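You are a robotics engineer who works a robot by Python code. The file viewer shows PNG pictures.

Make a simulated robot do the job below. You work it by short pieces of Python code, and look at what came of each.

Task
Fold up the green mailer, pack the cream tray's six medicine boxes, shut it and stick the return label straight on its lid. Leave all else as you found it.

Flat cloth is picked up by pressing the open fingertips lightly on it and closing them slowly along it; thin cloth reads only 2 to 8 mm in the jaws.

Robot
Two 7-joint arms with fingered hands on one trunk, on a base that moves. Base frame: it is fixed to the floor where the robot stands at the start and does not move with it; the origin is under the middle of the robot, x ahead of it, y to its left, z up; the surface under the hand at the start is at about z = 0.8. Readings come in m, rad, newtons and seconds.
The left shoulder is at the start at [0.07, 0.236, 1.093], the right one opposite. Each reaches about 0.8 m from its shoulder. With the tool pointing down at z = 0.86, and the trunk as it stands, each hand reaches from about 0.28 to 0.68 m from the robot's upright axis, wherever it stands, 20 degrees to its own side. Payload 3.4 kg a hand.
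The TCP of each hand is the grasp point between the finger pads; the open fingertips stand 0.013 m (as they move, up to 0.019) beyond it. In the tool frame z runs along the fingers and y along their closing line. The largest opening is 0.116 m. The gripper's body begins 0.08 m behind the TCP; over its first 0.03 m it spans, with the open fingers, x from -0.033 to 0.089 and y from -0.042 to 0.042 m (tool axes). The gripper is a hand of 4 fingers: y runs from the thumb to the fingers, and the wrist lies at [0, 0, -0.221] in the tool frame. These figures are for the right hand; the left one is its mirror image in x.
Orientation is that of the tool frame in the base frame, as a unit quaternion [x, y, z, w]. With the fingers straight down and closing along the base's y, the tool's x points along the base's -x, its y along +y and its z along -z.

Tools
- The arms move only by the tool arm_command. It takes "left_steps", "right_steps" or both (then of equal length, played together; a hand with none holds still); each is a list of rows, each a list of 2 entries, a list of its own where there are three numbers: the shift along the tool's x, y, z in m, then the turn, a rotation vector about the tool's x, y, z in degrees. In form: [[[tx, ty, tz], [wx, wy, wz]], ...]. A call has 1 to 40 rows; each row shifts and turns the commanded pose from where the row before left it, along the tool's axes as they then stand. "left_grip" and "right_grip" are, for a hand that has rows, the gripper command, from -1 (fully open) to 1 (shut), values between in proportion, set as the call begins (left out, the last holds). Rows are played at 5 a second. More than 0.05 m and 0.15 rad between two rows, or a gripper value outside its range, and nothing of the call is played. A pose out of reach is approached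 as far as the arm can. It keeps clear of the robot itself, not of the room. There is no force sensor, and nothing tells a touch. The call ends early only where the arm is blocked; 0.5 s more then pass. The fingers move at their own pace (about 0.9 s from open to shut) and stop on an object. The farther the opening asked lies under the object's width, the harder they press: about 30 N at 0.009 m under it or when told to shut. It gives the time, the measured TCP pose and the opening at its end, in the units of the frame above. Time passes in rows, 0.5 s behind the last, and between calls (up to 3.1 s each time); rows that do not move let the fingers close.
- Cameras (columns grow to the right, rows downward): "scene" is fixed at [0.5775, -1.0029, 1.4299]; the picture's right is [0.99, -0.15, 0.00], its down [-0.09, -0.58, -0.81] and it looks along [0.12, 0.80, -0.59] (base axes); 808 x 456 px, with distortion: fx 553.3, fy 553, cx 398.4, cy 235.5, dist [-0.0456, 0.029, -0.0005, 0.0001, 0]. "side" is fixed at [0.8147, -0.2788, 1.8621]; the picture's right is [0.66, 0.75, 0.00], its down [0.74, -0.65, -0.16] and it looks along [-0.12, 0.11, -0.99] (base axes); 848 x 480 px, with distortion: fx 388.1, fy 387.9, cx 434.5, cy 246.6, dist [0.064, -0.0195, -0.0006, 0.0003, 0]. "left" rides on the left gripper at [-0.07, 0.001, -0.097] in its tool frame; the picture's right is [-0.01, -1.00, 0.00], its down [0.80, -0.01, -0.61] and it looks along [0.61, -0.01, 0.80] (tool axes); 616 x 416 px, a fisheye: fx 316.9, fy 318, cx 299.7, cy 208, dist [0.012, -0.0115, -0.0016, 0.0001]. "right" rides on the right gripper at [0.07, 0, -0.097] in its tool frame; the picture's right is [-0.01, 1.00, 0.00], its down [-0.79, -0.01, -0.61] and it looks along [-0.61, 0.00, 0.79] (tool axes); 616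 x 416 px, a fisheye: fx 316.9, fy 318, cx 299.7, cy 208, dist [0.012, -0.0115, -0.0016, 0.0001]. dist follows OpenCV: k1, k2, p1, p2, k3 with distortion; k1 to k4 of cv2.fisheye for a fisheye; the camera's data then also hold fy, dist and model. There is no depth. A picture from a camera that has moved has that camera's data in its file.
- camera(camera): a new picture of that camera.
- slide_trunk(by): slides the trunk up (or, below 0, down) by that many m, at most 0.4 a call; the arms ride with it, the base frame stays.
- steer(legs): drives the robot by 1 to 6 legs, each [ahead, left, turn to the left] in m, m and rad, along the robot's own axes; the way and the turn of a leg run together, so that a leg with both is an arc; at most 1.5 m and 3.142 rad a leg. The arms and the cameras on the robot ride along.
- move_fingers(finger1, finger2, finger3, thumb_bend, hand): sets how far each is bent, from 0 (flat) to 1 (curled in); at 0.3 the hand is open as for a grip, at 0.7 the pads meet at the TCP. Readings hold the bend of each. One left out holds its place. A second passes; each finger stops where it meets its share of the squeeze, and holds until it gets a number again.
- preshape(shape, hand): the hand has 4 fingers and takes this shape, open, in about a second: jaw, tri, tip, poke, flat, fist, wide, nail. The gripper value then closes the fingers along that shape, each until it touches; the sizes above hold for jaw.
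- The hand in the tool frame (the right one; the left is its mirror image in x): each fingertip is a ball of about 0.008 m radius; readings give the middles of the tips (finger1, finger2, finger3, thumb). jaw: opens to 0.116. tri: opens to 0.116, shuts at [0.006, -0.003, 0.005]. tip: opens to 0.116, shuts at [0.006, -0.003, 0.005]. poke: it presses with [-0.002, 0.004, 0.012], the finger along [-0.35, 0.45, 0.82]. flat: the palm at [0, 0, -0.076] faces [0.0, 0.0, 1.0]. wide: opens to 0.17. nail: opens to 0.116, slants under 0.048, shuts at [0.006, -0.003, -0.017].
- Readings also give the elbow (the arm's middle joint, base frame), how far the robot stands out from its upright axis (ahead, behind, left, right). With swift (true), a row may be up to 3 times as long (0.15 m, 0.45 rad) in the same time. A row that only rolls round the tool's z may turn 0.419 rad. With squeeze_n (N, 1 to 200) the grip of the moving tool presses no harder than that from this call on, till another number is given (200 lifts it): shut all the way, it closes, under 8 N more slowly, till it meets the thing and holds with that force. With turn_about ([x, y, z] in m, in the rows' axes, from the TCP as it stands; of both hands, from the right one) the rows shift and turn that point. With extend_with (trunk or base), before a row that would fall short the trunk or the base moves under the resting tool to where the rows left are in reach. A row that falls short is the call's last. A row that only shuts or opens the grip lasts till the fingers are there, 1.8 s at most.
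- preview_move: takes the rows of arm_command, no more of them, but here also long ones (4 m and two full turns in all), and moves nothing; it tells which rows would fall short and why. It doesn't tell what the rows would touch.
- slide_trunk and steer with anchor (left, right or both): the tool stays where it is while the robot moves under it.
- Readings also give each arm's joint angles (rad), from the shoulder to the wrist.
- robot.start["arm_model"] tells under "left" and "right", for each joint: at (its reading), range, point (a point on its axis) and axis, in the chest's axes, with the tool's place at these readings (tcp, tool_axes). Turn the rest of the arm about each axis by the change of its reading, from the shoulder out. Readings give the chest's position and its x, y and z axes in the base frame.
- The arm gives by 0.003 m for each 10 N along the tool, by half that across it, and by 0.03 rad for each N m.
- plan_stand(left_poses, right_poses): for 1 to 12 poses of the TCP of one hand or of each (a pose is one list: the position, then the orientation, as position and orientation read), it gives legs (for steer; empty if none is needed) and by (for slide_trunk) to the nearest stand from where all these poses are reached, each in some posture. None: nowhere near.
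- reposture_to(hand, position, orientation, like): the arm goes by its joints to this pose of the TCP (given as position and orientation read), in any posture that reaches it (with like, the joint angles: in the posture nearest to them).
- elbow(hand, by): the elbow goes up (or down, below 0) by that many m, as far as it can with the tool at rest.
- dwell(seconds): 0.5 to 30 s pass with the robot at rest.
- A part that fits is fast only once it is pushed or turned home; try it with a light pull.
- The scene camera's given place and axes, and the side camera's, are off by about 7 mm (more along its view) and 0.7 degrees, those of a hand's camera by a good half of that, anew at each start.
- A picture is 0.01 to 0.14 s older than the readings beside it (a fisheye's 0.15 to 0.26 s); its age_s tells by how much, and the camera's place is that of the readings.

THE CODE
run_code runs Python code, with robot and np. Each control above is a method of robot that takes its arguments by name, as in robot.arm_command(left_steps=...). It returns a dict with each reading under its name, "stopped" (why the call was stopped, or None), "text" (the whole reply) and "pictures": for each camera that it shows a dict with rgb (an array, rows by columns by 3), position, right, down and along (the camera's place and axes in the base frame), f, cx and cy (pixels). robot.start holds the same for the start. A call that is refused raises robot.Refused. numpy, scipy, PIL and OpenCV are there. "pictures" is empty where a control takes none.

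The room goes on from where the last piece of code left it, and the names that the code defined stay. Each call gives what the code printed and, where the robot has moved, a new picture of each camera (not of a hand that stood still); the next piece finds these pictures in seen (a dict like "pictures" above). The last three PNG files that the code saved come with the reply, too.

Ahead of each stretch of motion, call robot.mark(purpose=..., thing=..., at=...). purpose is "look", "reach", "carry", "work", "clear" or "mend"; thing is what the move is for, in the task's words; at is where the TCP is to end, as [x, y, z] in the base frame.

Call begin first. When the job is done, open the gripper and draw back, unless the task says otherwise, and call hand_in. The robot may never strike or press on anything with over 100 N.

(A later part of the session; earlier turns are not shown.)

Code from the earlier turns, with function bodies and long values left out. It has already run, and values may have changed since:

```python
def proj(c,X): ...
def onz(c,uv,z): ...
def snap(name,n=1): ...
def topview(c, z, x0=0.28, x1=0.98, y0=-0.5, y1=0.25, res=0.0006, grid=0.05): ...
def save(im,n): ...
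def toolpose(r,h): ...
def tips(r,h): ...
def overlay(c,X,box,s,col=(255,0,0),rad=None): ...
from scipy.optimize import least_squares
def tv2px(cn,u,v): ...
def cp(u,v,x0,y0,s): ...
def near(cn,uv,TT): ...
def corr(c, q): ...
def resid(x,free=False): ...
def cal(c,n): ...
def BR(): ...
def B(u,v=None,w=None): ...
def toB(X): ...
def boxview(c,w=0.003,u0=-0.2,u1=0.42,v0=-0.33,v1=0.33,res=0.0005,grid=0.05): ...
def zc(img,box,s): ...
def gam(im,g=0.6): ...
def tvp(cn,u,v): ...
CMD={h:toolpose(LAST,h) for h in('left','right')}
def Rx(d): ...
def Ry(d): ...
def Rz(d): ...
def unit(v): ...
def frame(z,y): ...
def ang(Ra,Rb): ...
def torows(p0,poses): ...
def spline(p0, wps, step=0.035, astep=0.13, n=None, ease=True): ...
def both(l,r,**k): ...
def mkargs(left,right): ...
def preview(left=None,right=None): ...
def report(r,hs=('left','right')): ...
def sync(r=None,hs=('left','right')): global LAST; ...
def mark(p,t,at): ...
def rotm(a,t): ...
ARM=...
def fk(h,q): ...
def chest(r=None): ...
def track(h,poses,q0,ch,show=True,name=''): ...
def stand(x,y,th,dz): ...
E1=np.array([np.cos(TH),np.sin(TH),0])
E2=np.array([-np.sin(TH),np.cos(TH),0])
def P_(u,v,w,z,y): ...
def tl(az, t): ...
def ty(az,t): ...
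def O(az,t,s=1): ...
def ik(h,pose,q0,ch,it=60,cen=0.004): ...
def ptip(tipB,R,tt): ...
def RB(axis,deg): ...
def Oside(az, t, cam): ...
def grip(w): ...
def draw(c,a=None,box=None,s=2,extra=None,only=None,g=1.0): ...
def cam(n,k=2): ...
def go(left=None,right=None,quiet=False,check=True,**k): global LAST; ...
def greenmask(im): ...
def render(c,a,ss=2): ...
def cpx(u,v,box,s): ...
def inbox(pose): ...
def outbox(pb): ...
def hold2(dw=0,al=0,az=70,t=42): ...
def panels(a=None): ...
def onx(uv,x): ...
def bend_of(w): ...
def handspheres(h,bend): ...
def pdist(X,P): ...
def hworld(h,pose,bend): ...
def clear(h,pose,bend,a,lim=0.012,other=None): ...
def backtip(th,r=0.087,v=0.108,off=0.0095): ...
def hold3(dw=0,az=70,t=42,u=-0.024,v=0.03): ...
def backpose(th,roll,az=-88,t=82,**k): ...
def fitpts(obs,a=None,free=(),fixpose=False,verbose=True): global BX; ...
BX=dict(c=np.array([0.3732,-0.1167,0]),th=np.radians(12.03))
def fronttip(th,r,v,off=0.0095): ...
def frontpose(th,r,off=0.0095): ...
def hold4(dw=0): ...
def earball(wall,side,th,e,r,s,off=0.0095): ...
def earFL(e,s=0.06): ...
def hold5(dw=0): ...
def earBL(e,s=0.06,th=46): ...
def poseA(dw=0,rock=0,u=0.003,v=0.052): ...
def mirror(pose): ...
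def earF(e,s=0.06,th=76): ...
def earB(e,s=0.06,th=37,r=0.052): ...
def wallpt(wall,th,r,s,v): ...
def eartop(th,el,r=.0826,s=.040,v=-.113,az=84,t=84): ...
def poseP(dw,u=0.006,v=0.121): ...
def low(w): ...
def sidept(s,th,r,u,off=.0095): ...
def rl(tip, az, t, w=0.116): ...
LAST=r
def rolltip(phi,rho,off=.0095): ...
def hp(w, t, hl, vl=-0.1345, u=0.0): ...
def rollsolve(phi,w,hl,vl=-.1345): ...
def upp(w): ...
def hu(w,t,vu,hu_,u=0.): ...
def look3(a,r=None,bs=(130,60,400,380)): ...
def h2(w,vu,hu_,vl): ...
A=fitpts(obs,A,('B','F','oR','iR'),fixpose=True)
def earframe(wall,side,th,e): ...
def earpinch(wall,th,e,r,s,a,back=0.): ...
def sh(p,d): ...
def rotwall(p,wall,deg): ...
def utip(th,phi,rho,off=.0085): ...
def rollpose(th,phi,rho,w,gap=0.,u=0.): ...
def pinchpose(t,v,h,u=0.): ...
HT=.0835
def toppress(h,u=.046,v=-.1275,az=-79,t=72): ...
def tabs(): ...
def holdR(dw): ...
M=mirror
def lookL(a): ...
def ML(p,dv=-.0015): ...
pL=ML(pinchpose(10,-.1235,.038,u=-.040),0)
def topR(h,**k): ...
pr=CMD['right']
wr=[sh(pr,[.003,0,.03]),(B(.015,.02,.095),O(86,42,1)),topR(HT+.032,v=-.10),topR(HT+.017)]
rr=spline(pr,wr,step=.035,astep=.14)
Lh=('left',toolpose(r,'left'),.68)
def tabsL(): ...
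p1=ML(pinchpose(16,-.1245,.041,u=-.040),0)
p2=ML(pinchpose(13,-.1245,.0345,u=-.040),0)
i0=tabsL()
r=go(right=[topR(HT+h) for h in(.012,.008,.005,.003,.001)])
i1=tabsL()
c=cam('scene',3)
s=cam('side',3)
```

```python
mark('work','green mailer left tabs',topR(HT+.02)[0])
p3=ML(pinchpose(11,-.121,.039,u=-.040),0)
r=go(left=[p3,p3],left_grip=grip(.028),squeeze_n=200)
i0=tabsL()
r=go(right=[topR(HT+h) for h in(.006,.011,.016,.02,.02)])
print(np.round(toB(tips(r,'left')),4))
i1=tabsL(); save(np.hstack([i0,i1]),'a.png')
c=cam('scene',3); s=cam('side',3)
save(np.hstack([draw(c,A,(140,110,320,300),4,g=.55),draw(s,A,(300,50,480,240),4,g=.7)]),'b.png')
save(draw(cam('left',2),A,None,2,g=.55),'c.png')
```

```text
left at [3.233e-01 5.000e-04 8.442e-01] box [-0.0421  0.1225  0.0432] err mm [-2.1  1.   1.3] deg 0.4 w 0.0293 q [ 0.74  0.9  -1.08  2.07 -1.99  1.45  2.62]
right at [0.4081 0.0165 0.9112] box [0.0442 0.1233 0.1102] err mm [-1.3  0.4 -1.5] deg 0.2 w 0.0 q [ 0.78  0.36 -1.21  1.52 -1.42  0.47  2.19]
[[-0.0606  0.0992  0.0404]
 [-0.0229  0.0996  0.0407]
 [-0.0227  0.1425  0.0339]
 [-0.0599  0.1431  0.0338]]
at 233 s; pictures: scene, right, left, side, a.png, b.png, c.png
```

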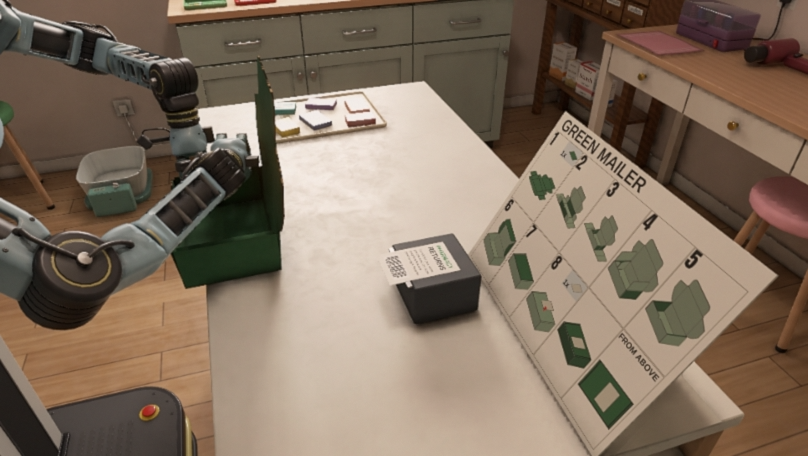

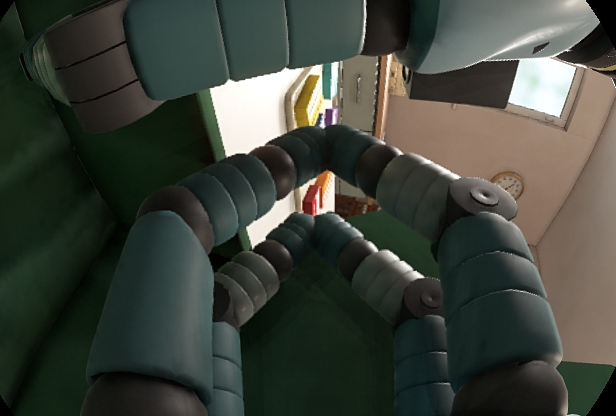

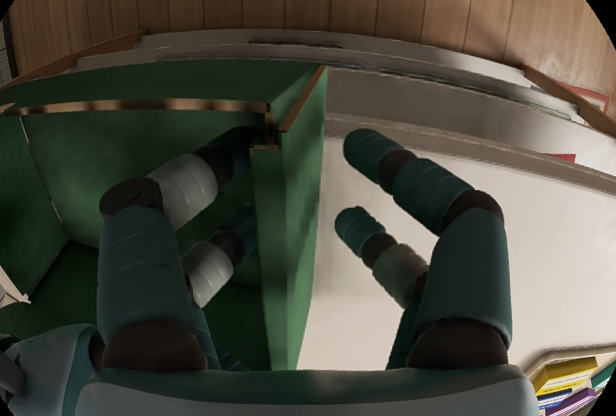

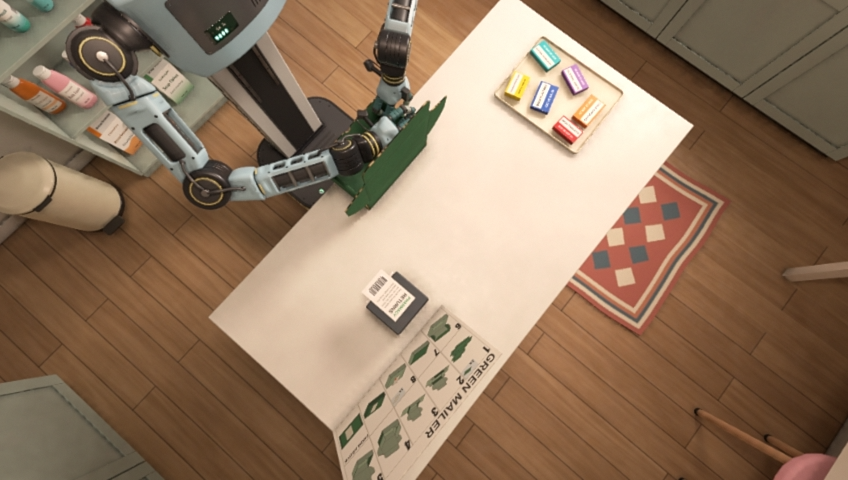

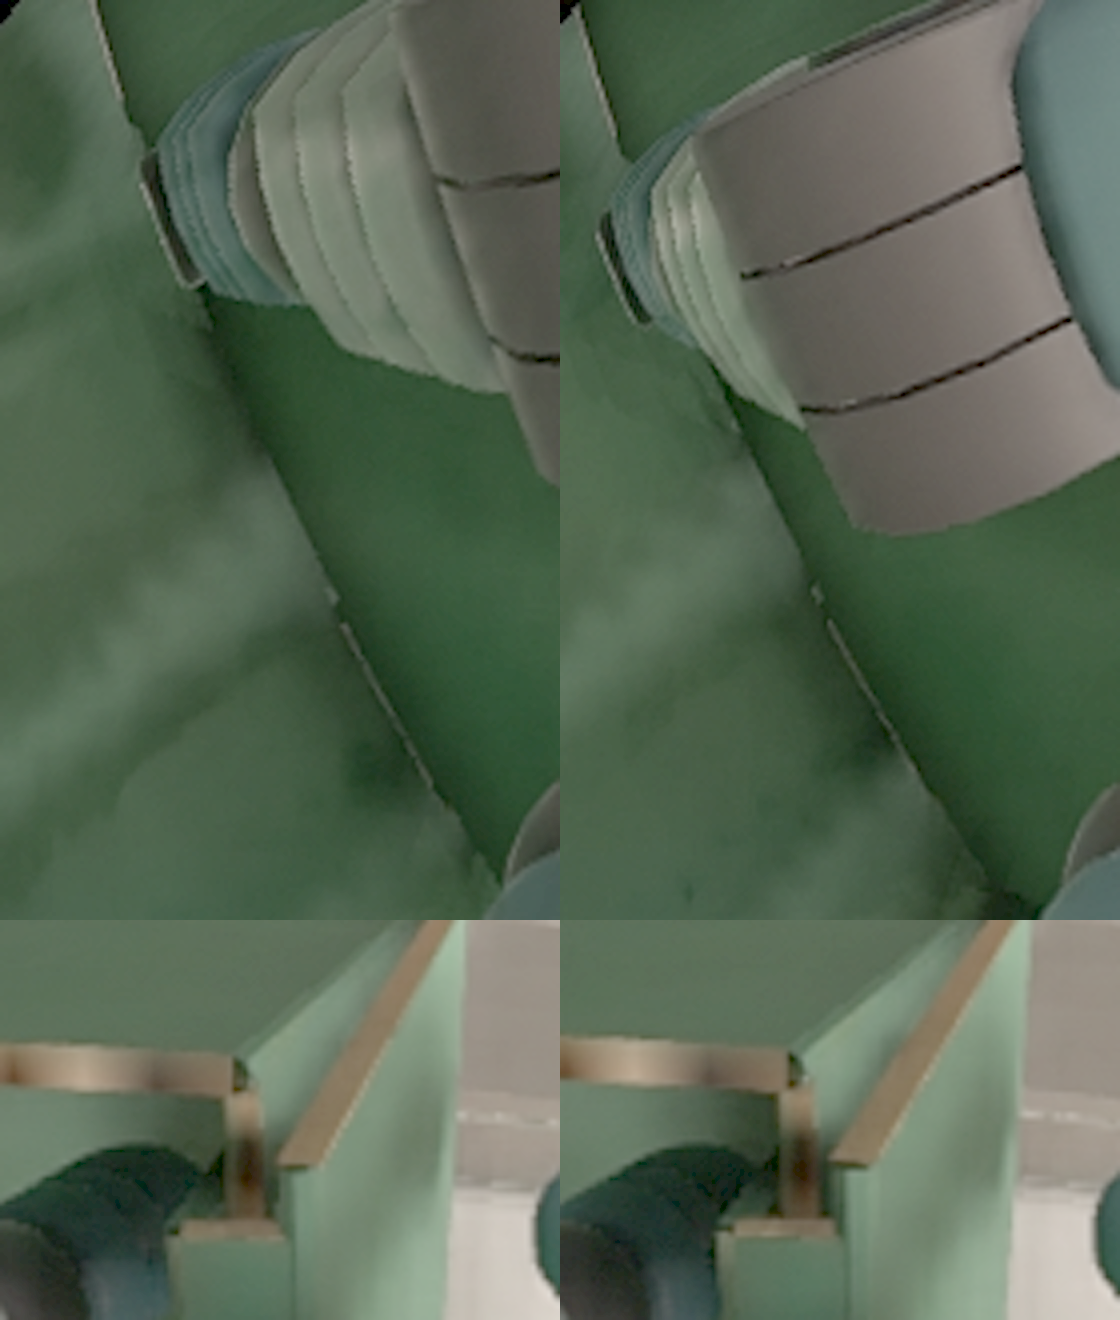

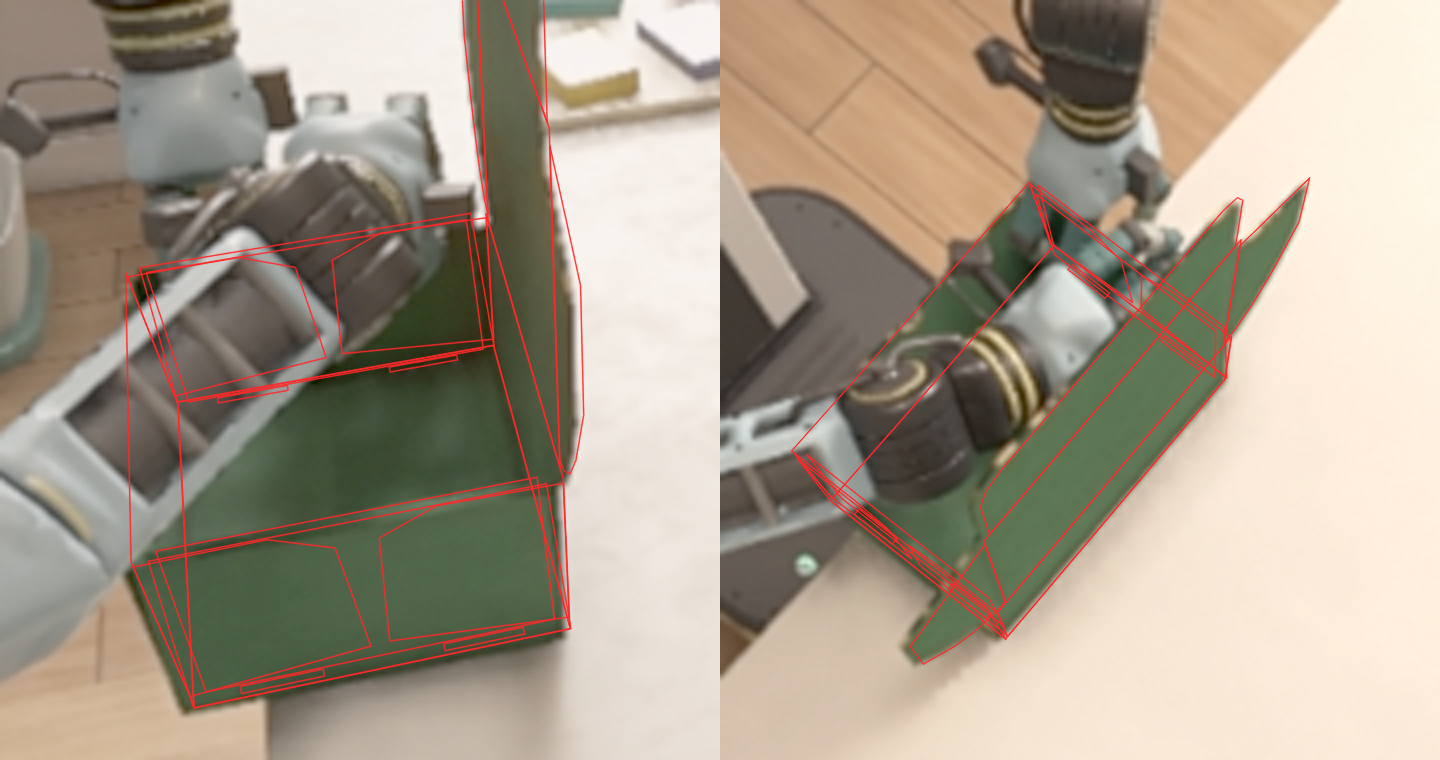

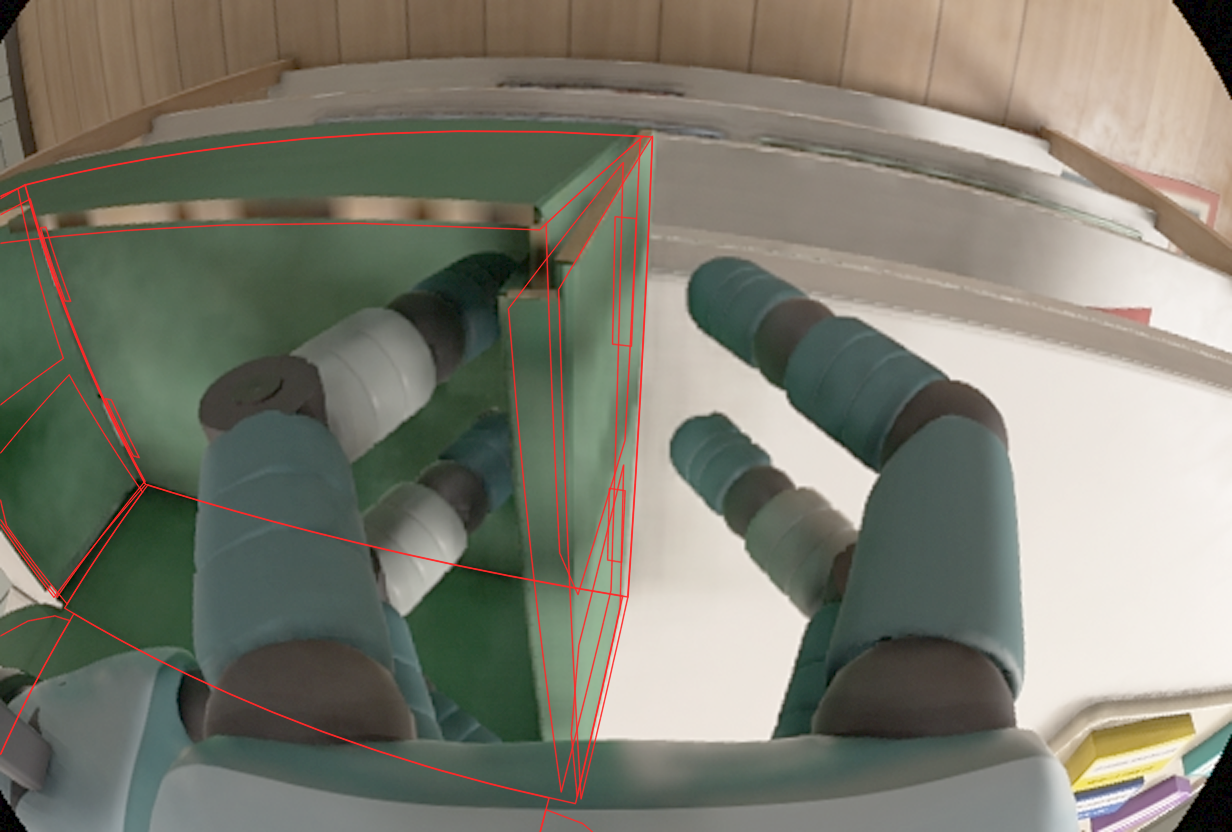

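```python
s=cam('side',8); c=cam('scene',8)
save(zc(s['rgb'],(485,25,635,165),8),'a.png')
save(zc(gam(c['rgb'],1.2),(275,85,395,145),12),'b.png')
save(draw(s,None,(200,0,460,260),4,g=.6),'c.png')
print(robot.start['stands out'])
```

```text
[0.507, 0.263, 0.333, 0.565]
at 233 s; pictures: a.png, b.png, c.png
```

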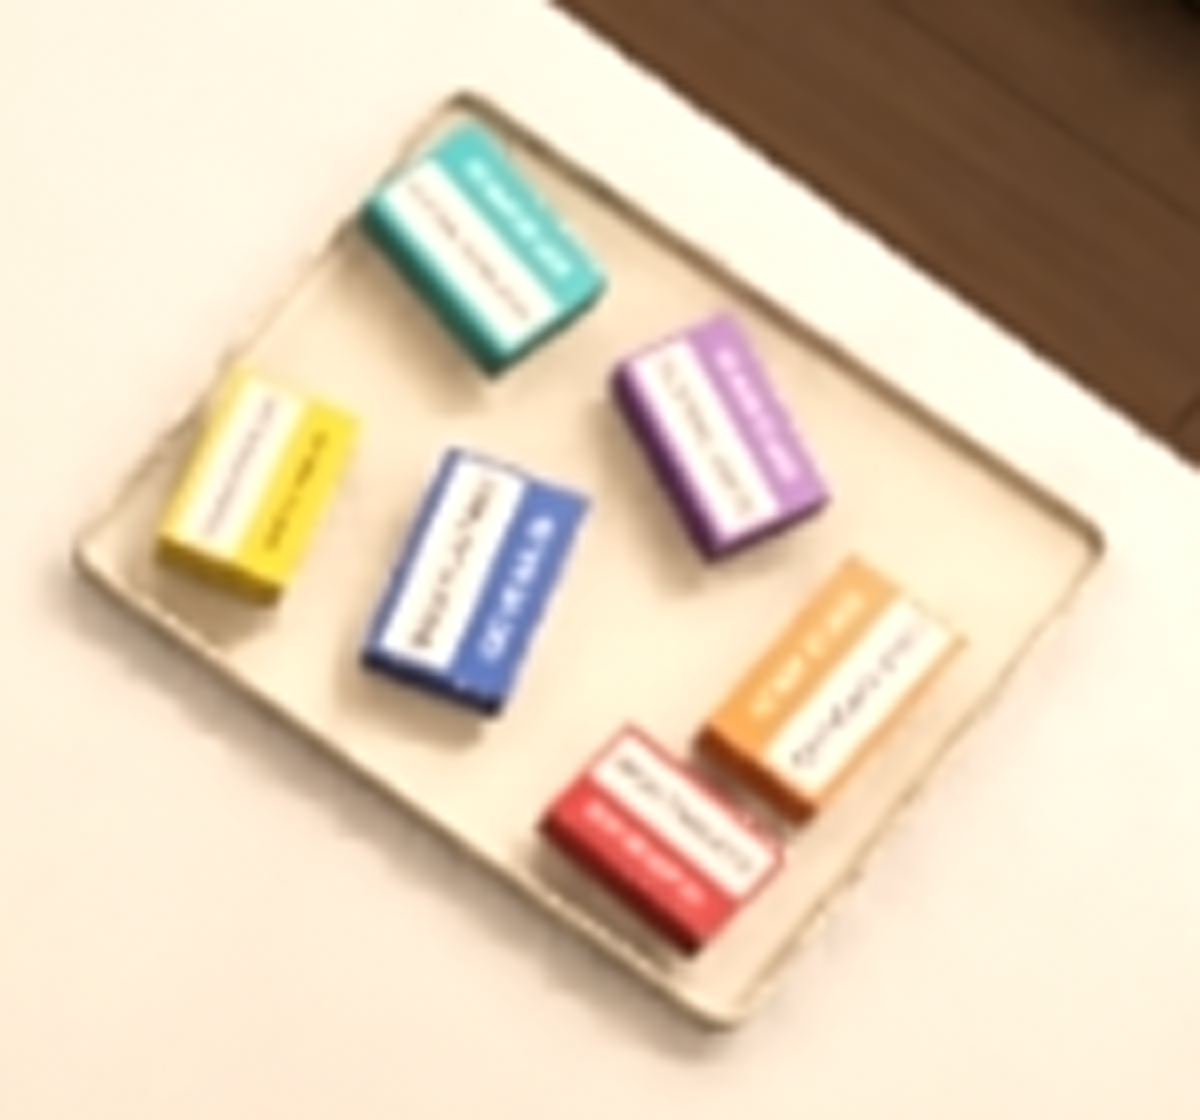

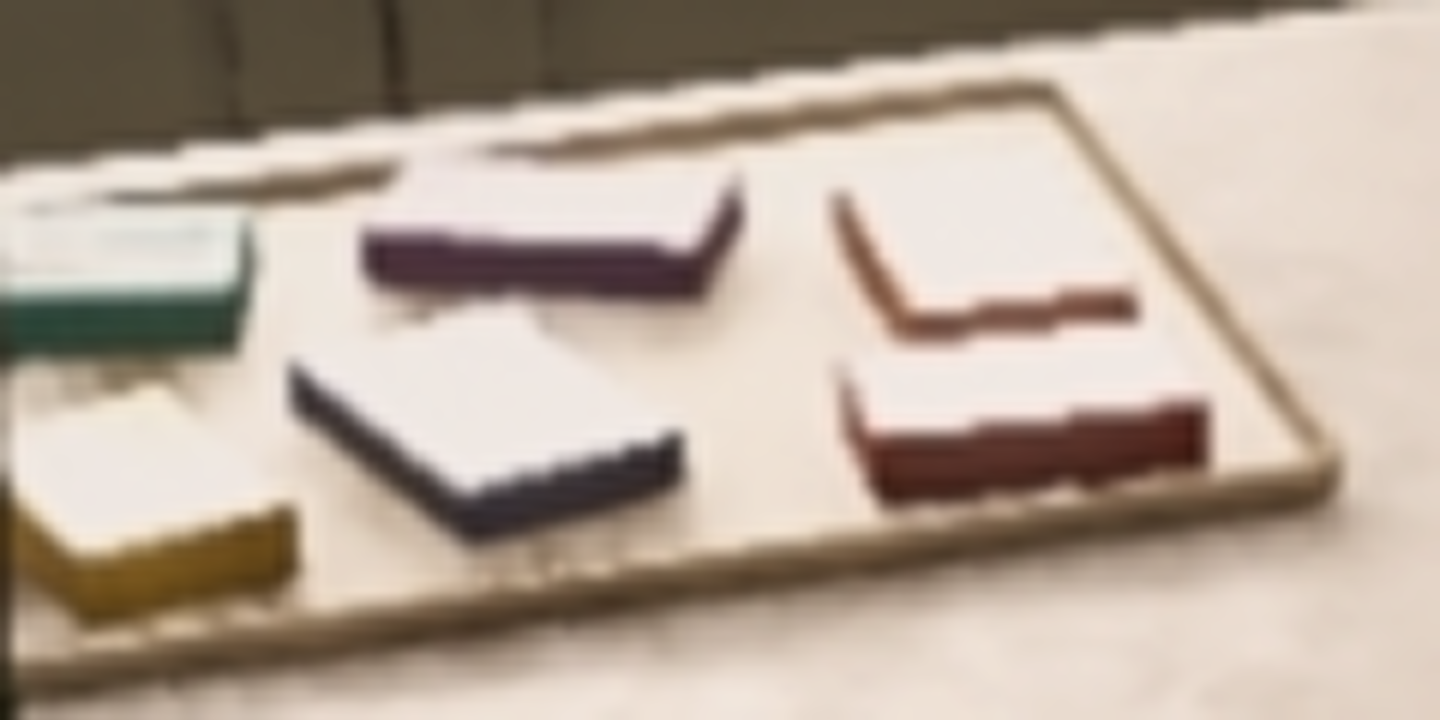

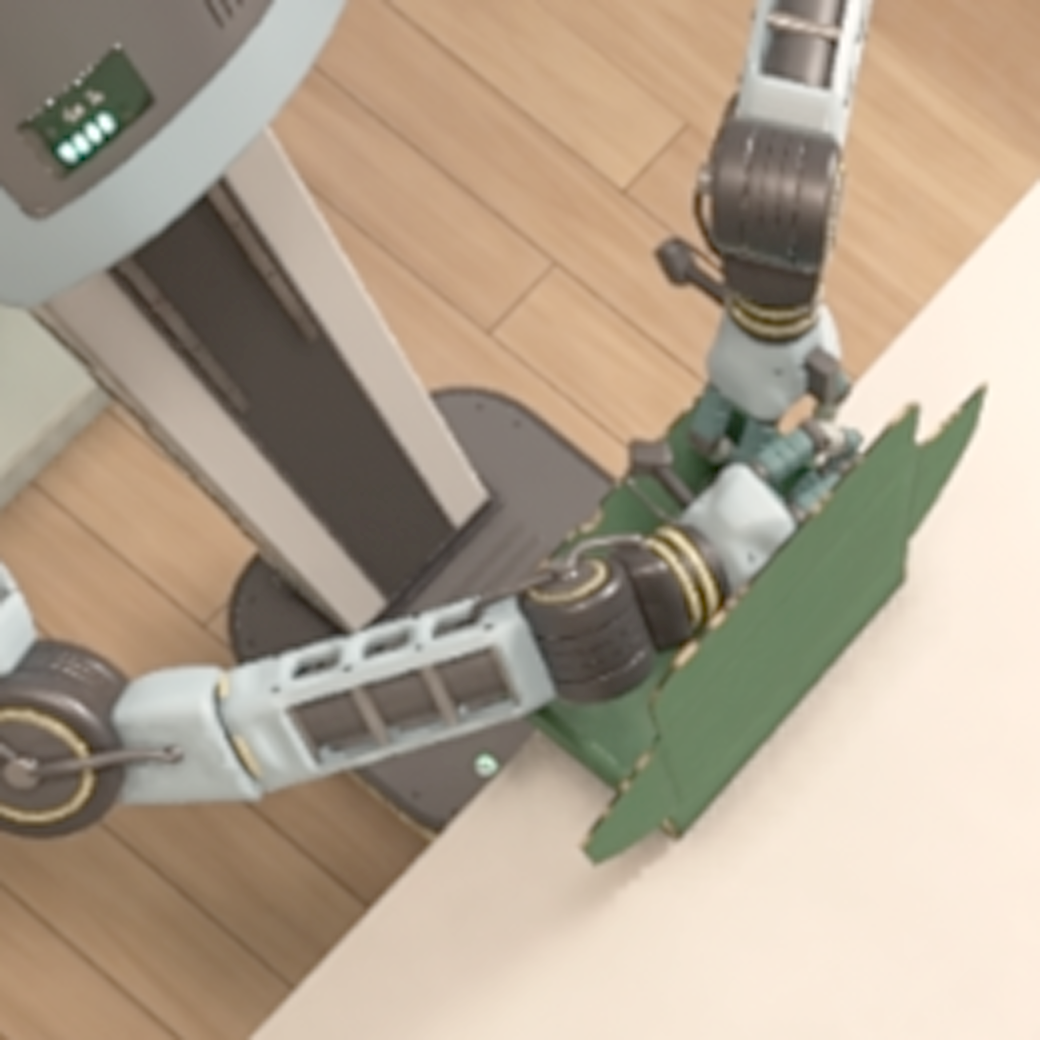

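```python
SO=dict(teal=([(363,207),(470,120),(608,283),(503,360)],[(493,380)],[(242,287),(250,208)],[(238,352)]),
purple=([(617,362),(728,311),(828,497),(720,548)],[(708,563),(610,380)],[(362,232),(703,252),(740,175)],[(703,302),(368,285)]),
blue=([(455,449),(592,497),(505,698),(367,648)],[(497,718),(360,668)],[(290,357),(468,492),(682,432)],[(470,547),(685,480),(293,410)]),
yellow=([(237,363),(360,412),(283,583),(160,535)],[(277,605),(155,560)],[(82,560),(295,502)],[(297,575),(85,630)]),
orange=([(853,555),(967,640),(818,808),(705,725)],[(805,828),(695,748)],[(835,195),(900,315),(1133,288)],[]),
red=([(632,725),(785,848),(705,935),(550,812)],[(692,957),(540,832)],[(872,437),(1208,400),(840,365)],[(880,507)]))
def cub(p,z0):
    x,y,a,L,W,H=p; R=Rz(a); return np.array([[x,y,z0]+R@[sx*L/2,sy*W/2,sz*H] for sz in(1,0) for sx,sy in((1,1),(1,-1),(-1,-1),(-1,1))])
MB={}; ZF=.804
for n,(st,sb,ct,cb) in SO.items():
    T=np.array([np.ravel(onz(s,cpx(*q,(485,25),8),.825)) for q in st]); e=[T[1]-T[0],T[2]-T[1]]; e.sort(key=lambda v:-np.linalg.norm(v))
    p=np.r_[T.mean(0)[:2],np.degrees(np.arctan2(e[0][1],e[0][0])),np.linalg.norm(e[0]),np.linalg.norm(e[1]),.021,ZF]
    ob=[(s,np.ravel(cpx(*q,(485,25),8)),k) for k,l in((0,st),(4,sb)) for q in l]+[(c,np.ravel(cpx(*q,(275,85),12)),k) for k,l in((0,ct),(4,cb)) for q in l]
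    def f(p):
        X=cub(p[:6],p[6]); out=[]
        for cc,uv,k in ob:
            d=proj(cc,X[k:k+4])-uv; out.append(d[np.argmin(np.linalg.norm(d,axis=1))])
        return np.concatenate(out)
    so=least_squares(f,p,x_scale=[.01,.01,5,.01,.01,.01,.01]); p=so.x; p[2]=(p[2]+90)%180-90; MB[n]=p
    print(n,np.round(p,4),'E',np.round([p[:2]@E1[:2],p[:2]@E2[:2]],3),'rms',np.round(so.fun.std(),2))
for q in[(75,555),(465,92),(1105,540),(725,1030)]: print('tray',np.round(np.ravel(onz(s,cpx(*q,(485,25),8),.812)),3))
# base outline at an assumed height
rx,ry,rh=LAST['robot x, y, heading']
for z in(.15,.25,.3):
    print(z,[np.round((np.ravel(onz(s,cpx(*q,(200,0),4),z))-[rx,ry,0])@Rz(np.degrees(rh)),3)[:2].tolist() for q in[(430,393),(500,393),(610,480),(232,620),(255,560),(430,835),(350,765)]])
```

```text
teal [ 0.4745  0.4614 -3.2477  0.0791  0.05    0.0135  0.805 ] E [0.537 0.386] rms 0.31
purple [ 5.85100e-01  4.75600e-01 -1.65028e+01  7.98000e-02  4.38000e-02
  1.21000e-02  8.05000e-01] E [0.649 0.384] rms 0.19
blue [ 5.66300e-01  3.72300e-01 -6.42547e+01  8.44000e-02  5.27000e-02
  1.23000e-02  8.04800e-01] E [0.615 0.285] rms 0.2
yellow [ 4.86900e-01  3.37500e-01 -6.48984e+01  7.19000e-02  4.83000e-02
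  1.60000e-02  8.05100e-01] E [0.531 0.262] rms 0.2
orange [ 6.81600e-01  4.37400e-01 -8.20971e+01  8.27000e-02  5.10000e-02
  1.60000e-02  8.02100e-01] E [0.739 0.332] rms 0.46
red [0.6828 0.3529 6.4177 0.0717 0.0435 0.0156 0.8045] E [0.727 0.248] rms 0.28
tray [0.463 0.271 0.812]
tray [0.424 0.501 0.812]
tray [0.706 0.55  0.812]
tray [0.749 0.32  0.812]
0.15 [[-0.256, 0.179], [-0.194, 0.233], [-0.025, 0.235], [-0.237, -0.173], [-0.268, -0.103], [0.105, -0.215], [-0.019, -0.213]]
0.25 [[-0.192, 0.157], [-0.134, 0.208], [0.025, 0.21], [-0.175, -0.174], [-0.203, -0.109], [0.148, -0.214], [0.031, -0.212]]
0.3 [[-0.161, 0.146], [-0.104, 0.195], [0.05, 0.197], [-0.144, -0.175], [-0.171, -0.112], [0.169, -0.214], [0.056, -0.212]]
at 233 s; pictures: none, as the robot has not moved
```

```python
save(draw(c,None,(0,330,240,456),5,g=.5),'a.png')
save(topview(s,.812,.40,.78,.24,.58,.00035),'b.png')
ts=[(505,0),(692,128),(210,318),(575,0)]
print([np.round([np.ravel(onz(s,np.array(q,float),.8))[:2]@e[:2] for e in(E1,E2)],3).tolist() for q in ts])
print(np.round(np.array([rx,ry])@np.c_[E1[:2],E2[:2]],3), np.round(BX['c'][:2]@np.c_[E1[:2],E2[:2]],3))
```

```text
[[0.329, 0.462], [0.996, 0.483], [0.325, -0.788], [0.492, 0.596]]
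[-0.07  -0.197] [ 0.365 -0.169]
at 233 s; pictures: a.png, b.png
```

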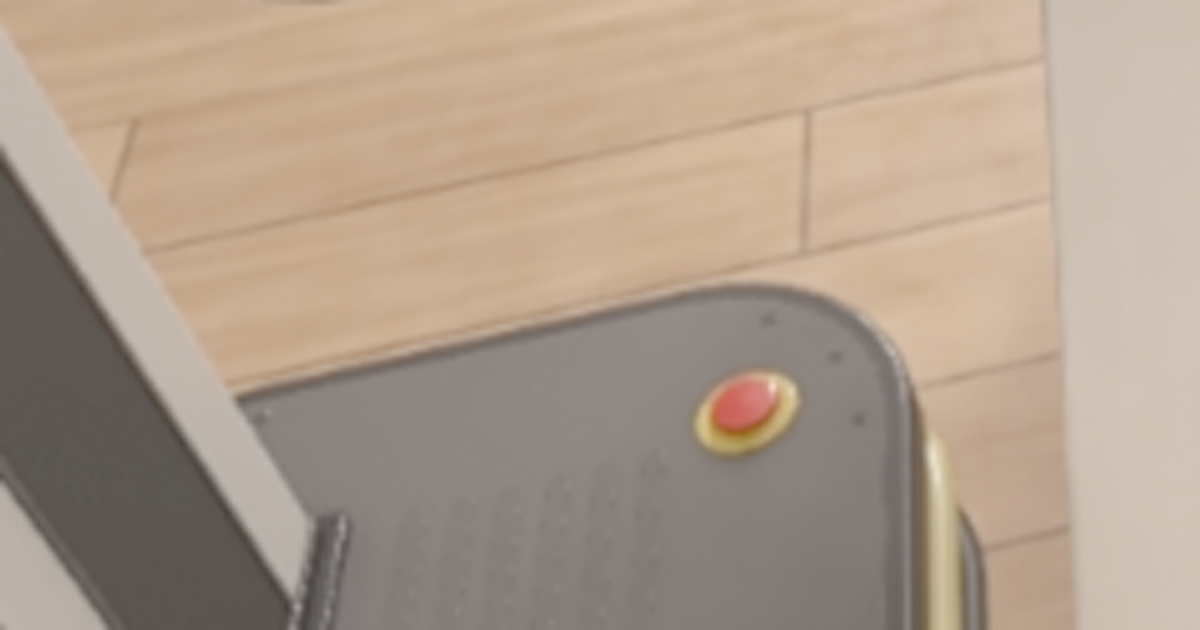

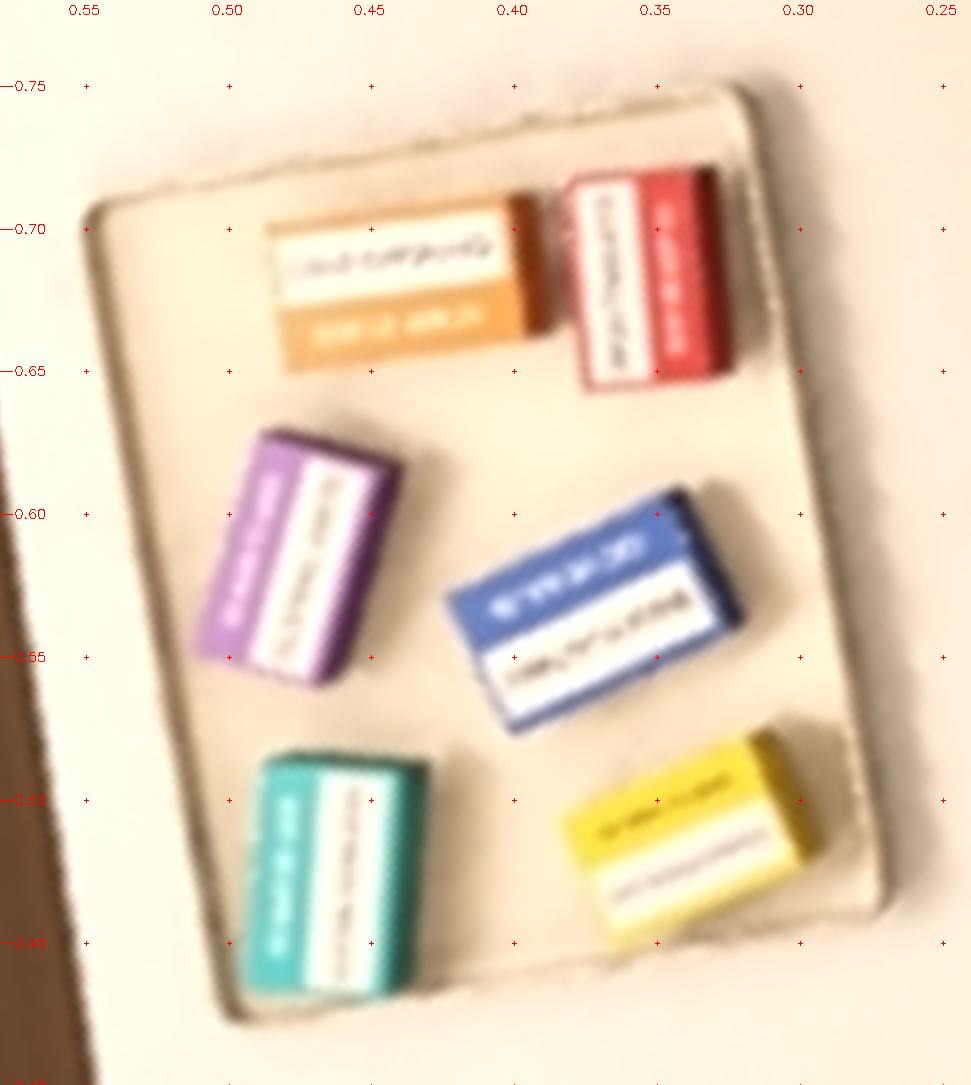

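```python
for z in(.06,.15,.2,.25):
    print(z,[np.round((np.ravel(onz(c,np.ravel(cpx(*q,(0,330),5)),z))-[rx,ry,0])@Rz(np.degrees(rh)),3)[:2].tolist() for q in[(500,340),(760,283),(850,312),(915,500),(955,600),(985,600),(960,505)]])
def Ew(e1,e2,z=0.): return e1*np.r_[E1[:2],0]+e2*np.r_[E2[:2],0]+[0,0,z]
def vert(p,camaz):  # left hand straight down, its camera toward world azimuth camaz
    x=-np.array([np.cos(np.radians(camaz)),np.sin(np.radians(camaz)),0]); z=np.array([0,0,-1.]); return (np.array(p,float),np.c_[x,np.cross(z,x),z])
qL=np.array(LAST['left_joint angles'])
def best(h,pose,ch,q0):
    q,e,a,P=ik(h,pose,q0,ch,it=60); rg=ARM[h]['rg']; return q,e+.2*a,np.minimum(q-rg[:,0],rg[:,1]-q).min()
for hd,e1,e2,dz in[(-30,.005,.04,0.),(-40,.0,.05,0.),(-40,0,.05,.06),(-50,.0,.08,.03)]:
    w=Ew(e1,e2); ch=stand(w[0],w[1],np.radians(8.5+hd),dz); print('STAND',hd,e1,e2,dz)
    G={n:(np.r_[p[:2],.821],p[2]+(90 if n=='yellow' else 0)) for n,p in MB.items()}
    G['mL']=(Ew(.45,.01,.82),98.5); G['mR']=(Ew(.45,-.09,.82),98.5); G['mLhi']=(Ew(.45,.01,.93),98.5); G['mRhi']=(Ew(.45,-.09,.93),98.5)
    for n,(p,a) in G.items():
        out=[]
        for k in(0,180):
            az=(a+k+180)%360-180; q,e,m=best('left',vert(p,az),ch,np.r_[.9,.8,-1.2,1.5,-1.8,1.4,0.]); out.append('az %4.0f err %.3f m %.2f q7 %.2f q4 %.2f'%(az,e,m,q[6],q[3]))
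        print('  ',n,' | '.join(out))
```

```text
0.06 [[-0.064, 0.381], [0.086, 0.379], [0.14, 0.339], [0.177, 0.19], [0.198, 0.117], [0.214, 0.112], [0.202, 0.179]]
0.15 [[-0.027, 0.298], [0.113, 0.296], [0.163, 0.259], [0.198, 0.12], [0.217, 0.052], [0.232, 0.047], [0.221, 0.109]]
0.2 [[-0.007, 0.252], [0.128, 0.25], [0.176, 0.215], [0.209, 0.081], [0.228, 0.015], [0.242, 0.011], [0.232, 0.071]]
0.25 [[0.013, 0.206], [0.142, 0.204], [0.189, 0.17], [0.221, 0.041], [0.239, -0.021], [0.253, -0.026], [0.242, 0.032]]
STAND -30 0.005 0.04 0.0
   teal az   -3 err 0.000 m 0.62 q7 -1.37 q4 1.83 | az  177 err 0.000 m 0.01 q7 1.58 q4 1.82
   purple az  -17 err 0.000 m 0.57 q7 -1.76 q4 1.26 | az  163 err 0.000 m 0.57 q7 1.38 q4 1.26
   blue az  -64 err 0.000 m 0.57 q7 -2.24 q4 1.61 | az  116 err 0.000 m 0.57 q7 0.90 q4 1.61
   yellow az   25 err 0.000 m 0.49 q7 -0.47 q4 2.02 | az -155 err 0.001 m 0.33 q7 2.67 q4 2.02
   orange az  -82 err 0.012 m 0.00 q7 -3.00 q4 0.71 | az   98 err 0.001 m 0.46 q7 0.03 q4 0.55
   red az    6 err 0.000 m 0.45 q7 -1.27 q4 0.86 | az -174 err 0.000 m 0.42 q7 1.86 q4 0.86
   mL az   98 err 0.000 m 0.33 q7 1.58 q4 2.09 | az  -82 err 0.000 m 0.39 q7 -1.54 q4 2.09
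   mR az   98 err 0.000 m 0.31 q7 1.64 q4 1.79 | az  -82 err 0.000 m 0.39 q7 -1.48 q4 1.79
   mLhi az   98 err 0.000 m 0.21 q7 1.63 q4 2.09 | az  -82 err 0.000 m 0.20 q7 -1.51 q4 2.09
   mRhi az   98 err 0.000 m 0.23 q7 1.69 q4 1.78 | az  -82 err 0.000 m 0.23 q7 -1.45 q4 1.78
STAND -40 0.0 0.05 0.0
   teal az   -3 err 0.000 m 0.36 q7 -1.44 q4 1.86 | az  177 err 0.000 m 0.36 q7 1.68 q4 1.86
   purple az  -17 err 0.000 m 0.70 q7 -1.80 q4 1.34 | az  163 err 0.001 m 0.11 q7 1.19 q4 1.34
   blue az  -64 err 0.000 m 0.71 q7 -2.27 q4 1.70 | az  116 err 0.000 m 0.09 q7 0.73 q4 1.70
   yellow az   25 err 0.000 m 0.42 q7 -0.52 q4 2.09 | az -155 err 0.072 m 0.00 q7 -3.00 q4 2.34
   orange az  -82 err 0.006 m 0.00 q7 -3.00 q4 0.84 | az   98 err 0.000 m 0.50 q7 0.10 q4 0.78
   red az    6 err 0.000 m 0.49 q7 -1.23 q4 1.05 | az -174 err 0.000 m 0.48 q7 1.91 q4 1.04
   mL az   98 err 0.000 m 0.29 q7 1.64 q4 2.22 | az  -82 err 0.000 m 0.29 q7 -1.50 q4 2.22
   mR az   98 err 0.000 m 0.32 q7 1.72 q4 1.94 | az  -82 err 0.000 m 0.39 q7 -1.41 q4 1.94
   mLhi az   98 err 0.000 m 0.20 q7 1.67 q4 2.22 | az  -82 err 0.000 m 0.19 q7 -1.46 q4 2.22
   mRhi az   98 err 0.000 m 0.21 q7 1.76 q4 1.93 | az  -82 err 0.000 m 0.21 q7 -1.38 q4 1.93
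STAND -40 0 0.05 0.06
   teal az   -3 err 0.000 m 0.46 q7 -1.43 q4 1.81 | az  177 err 0.000 m 0.47 q7 1.69 q4 1.81
   purple az  -17 err 0.000 m 0.83 q7 -1.82 q4 1.28 | az  163 err 0.000 m 0.82 q7 1.31 q4 1.27
   blue az  -64 err 0.000 m 0.73 q7 -2.27 q4 1.64 | az  116 err 0.000 m 0.80 q7 0.87 q4 1.64
   yellow az   25 err 0.000 m 0.48 q7 -0.48 q4 2.03 | az -155 err 0.007 m 0.00 q7 -1.76 q4 2.03
   orange az  -82 err 0.011 m 0.00 q7 -3.00 q4 0.79 | az   98 err 0.000 m 0.63 q7 0.05 q4 0.67
   red az    6 err 0.000 m 0.63 q7 -1.25 q4 0.97 | az -174 err 0.000 m 0.62 q7 1.88 q4 0.96
   mL az   98 err 0.000 m 0.35 q7 1.62 q4 2.16 | az  -82 err 0.000 m 0.35 q7 -1.50 q4 2.16
   mR az   98 err 0.000 m 0.40 q7 1.67 q4 1.88 | az  -82 err 0.000 m 0.51 q7 -1.43 q4 1.88
   mLhi az   98 err 0.000 m 0.27 q7 1.65 q4 2.24 | az  -82 err 0.000 m 0.27 q7 -1.49 q4 2.24
   mRhi az   98 err 0.000 m 0.27 q7 1.74 q4 1.95 | az  -82 err 0.000 m 0.30 q7 -1.39 q4 1.95
STAND -50 0.0 0.08 0.03
   teal az   -3 err 0.001 m 0.18 q7 -1.46 q4 1.90 | az  177 err 0.000 m 0.21 q7 1.62 q4 1.90
   purple az  -17 err 0.000 m 0.55 q7 -1.80 q4 1.41 | az  163 err 0.000 m 0.55 q7 1.31 q4 1.41
   blue az  -64 err 0.001 m 0.53 q7 -2.26 q4 1.77 | az  116 err 0.000 m 0.53 q7 0.87 q4 1.76
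   yellow az   25 err 0.000 m 0.34 q7 -0.50 q4 2.15 | az -155 err 0.008 m 0.00 q7 -1.80 q4 2.14
   orange az  -82 err 0.001 m 0.00 q7 -3.00 q4 0.94 | az   98 err 0.001 m 0.40 q7 0.10 q4 0.92
   red az    6 err 0.000 m 0.71 q7 -1.18 q4 1.17 | az -174 err 0.001 m 0.33 q7 1.89 q4 1.16
   mL az   98 err 0.000 m 0.23 q7 1.71 q4 2.28 | az  -82 err 0.000 m 0.23 q7 -1.42 q4 2.28
   mR az   98 err 0.000 m 0.40 q7 1.77 q4 2.00 | az  -82 err 0.000 m 0.46 q7 -1.35 q4 2.00
   mLhi az   98 err 0.000 m 0.19 q7 1.72 q4 2.32 | az  -82 err 0.000 m 0.19 q7 -1.42 q4 2.32
   mRhi az   98 err 0.000 m 0.24 q7 1.82 q4 2.03 | az  -82 err 0.000 m 0.25 q7 -1.31 q4 2.03
at 233 s; pictures: none, as the robot has not moved
```

```python
def rframe(r=None):
    x,y,h=(r or LAST)['robot x, y, heading']; return np.array([x,y,0.]),Rz(np.degrees(h))
o,Q=rframe()
parkR=(o+Q@np.array([.32,-.17,1.06]),O(72,72,1))
pr=CMD['right']
wr=[sh(pr,[-.008,-.03,.035]),(B(-.02,-.06,.20),O(76,72,1)),parkR]
rr=spline(pr,wr,step=.045)
print([clear('right',p,.7,A,.01,('left',CMD['left'],.68)) for p in rr])
pL2=ML(pinchpose(11,-.1205,.039,u=-.040),0)
newc=Ew(.445,-.045); cur=BX['c']+BR()@np.array([-.002,-.002,0]); dth=8.5-9.3
def moved(p): return (newc+Rz(dth)@(p[0]-cur),Rz(dth)@p[1])
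pe=moved(pL2)
l=[pL2]*4+spline(pL2,[pe],step=.025)
mark('carry','green mailer',pe[0])
r=go(left=l,right=rr,left_grip=1,squeeze_n=12)
BX['c']=newc.copy(); BX['th']=np.radians(8.5)
c=cam('scene',3); s=cam('side',3)
save(np.hstack([draw(c,A,(180,60,360,260),4,g=.55),draw(s,A,(350,30,550,230),4,g=.7)]),'b.png')
print(np.round(toB(tips(r,'left')),4))
```

```text
['HAND f1.tip~block 18', 'HAND f1.tip~palm 22', '', '', '', '', '', '', '', '', '']
left at [0.3886 0.1381 0.8442] box [0.0464 0.2465 0.0432] err mm [-0.4  1.7  1.3] deg 0.1 w 0.0091 q [ 0.8   1.   -0.97  1.68 -1.8   1.43  2.13]
right at [ 0.3019 -0.3242  1.0595] box [-0.1205 -0.1933  0.2585] err mm [-0.2 -0.  -0.5] deg 0.3 w 0.0 q [ 0.55  2.08 -1.    2.5   0.17  0.69  1.05]
[[-0.0592  0.1144  0.041 ]
 [-0.0206  0.113   0.0419]
 [-0.0208  0.1337  0.0385]
 [-0.0582  0.1338  0.0378]]
at 237 s; pictures: scene, right, left, side, b.png
```

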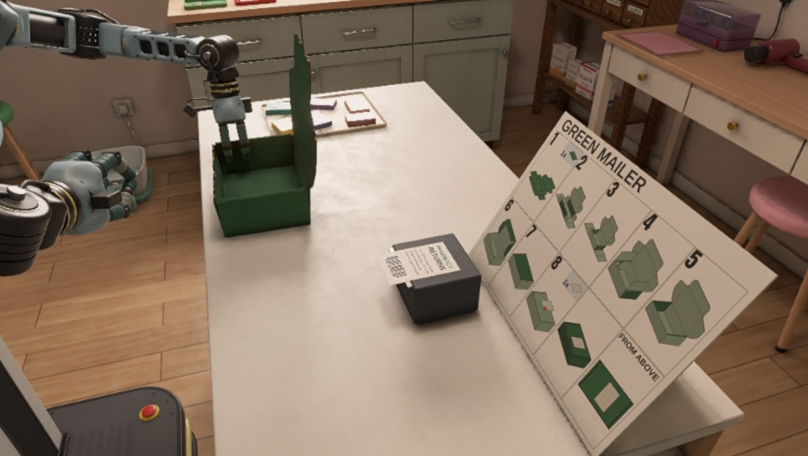

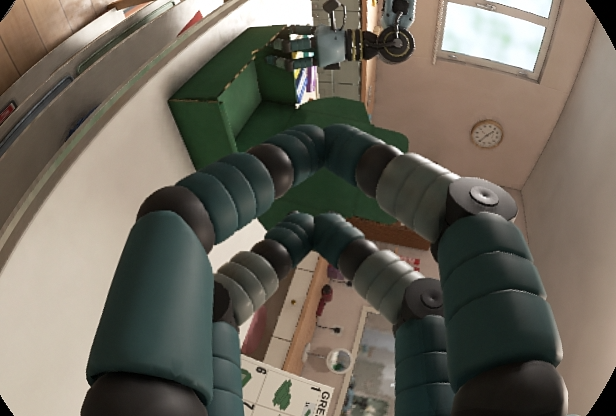

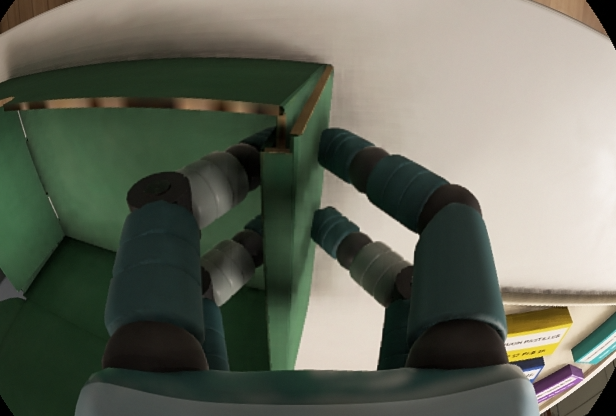

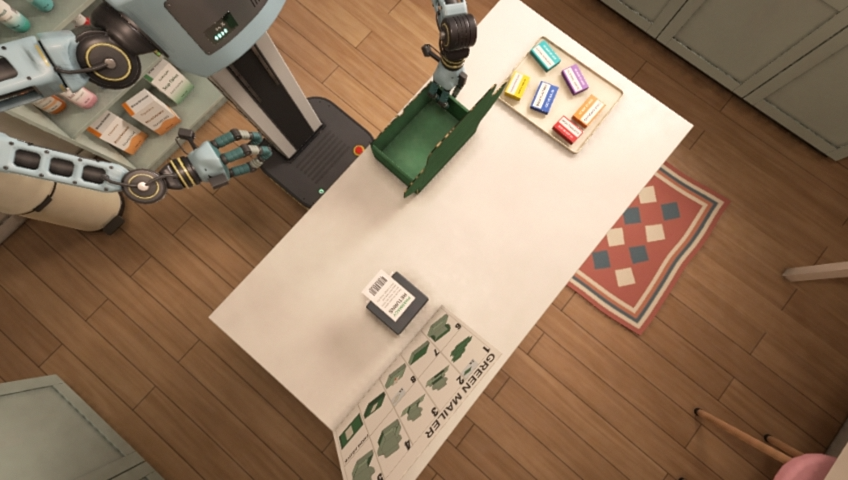

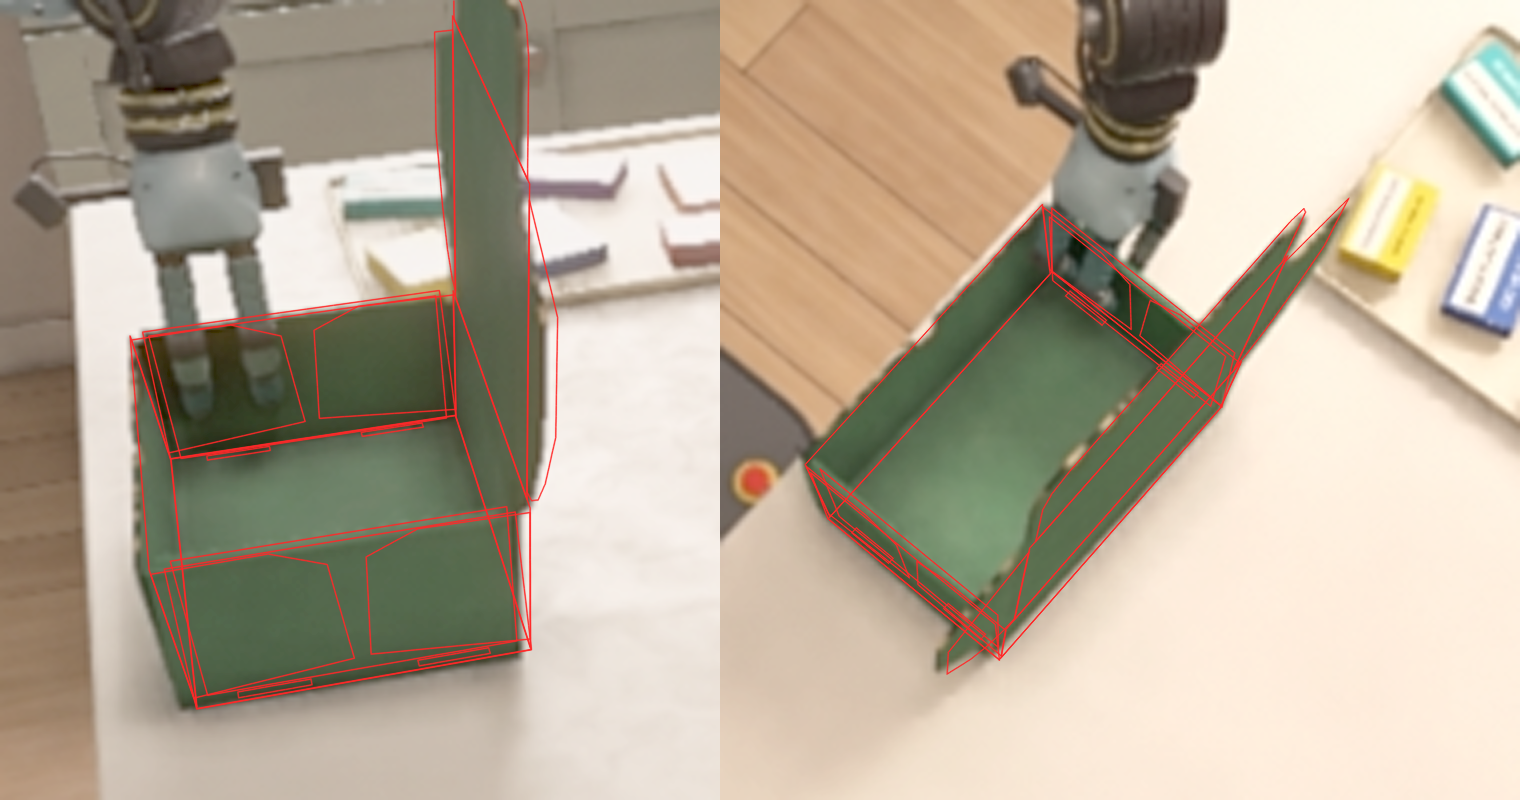

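```python
import inspect
cs=cam('scene',3); cd=cam('side',3); cl=cam('left',2)
save(zc(cs['rgb'],(0,0,808,456),2),'a.png'); save(zc(cd['rgb'],(150,0,700,480),2),'b.png'); save(zc(cl['rgb'],(0,0,616,416),2),'c.png')
```

```text
at 237 s; pictures: a.png, b.png, c.png
```

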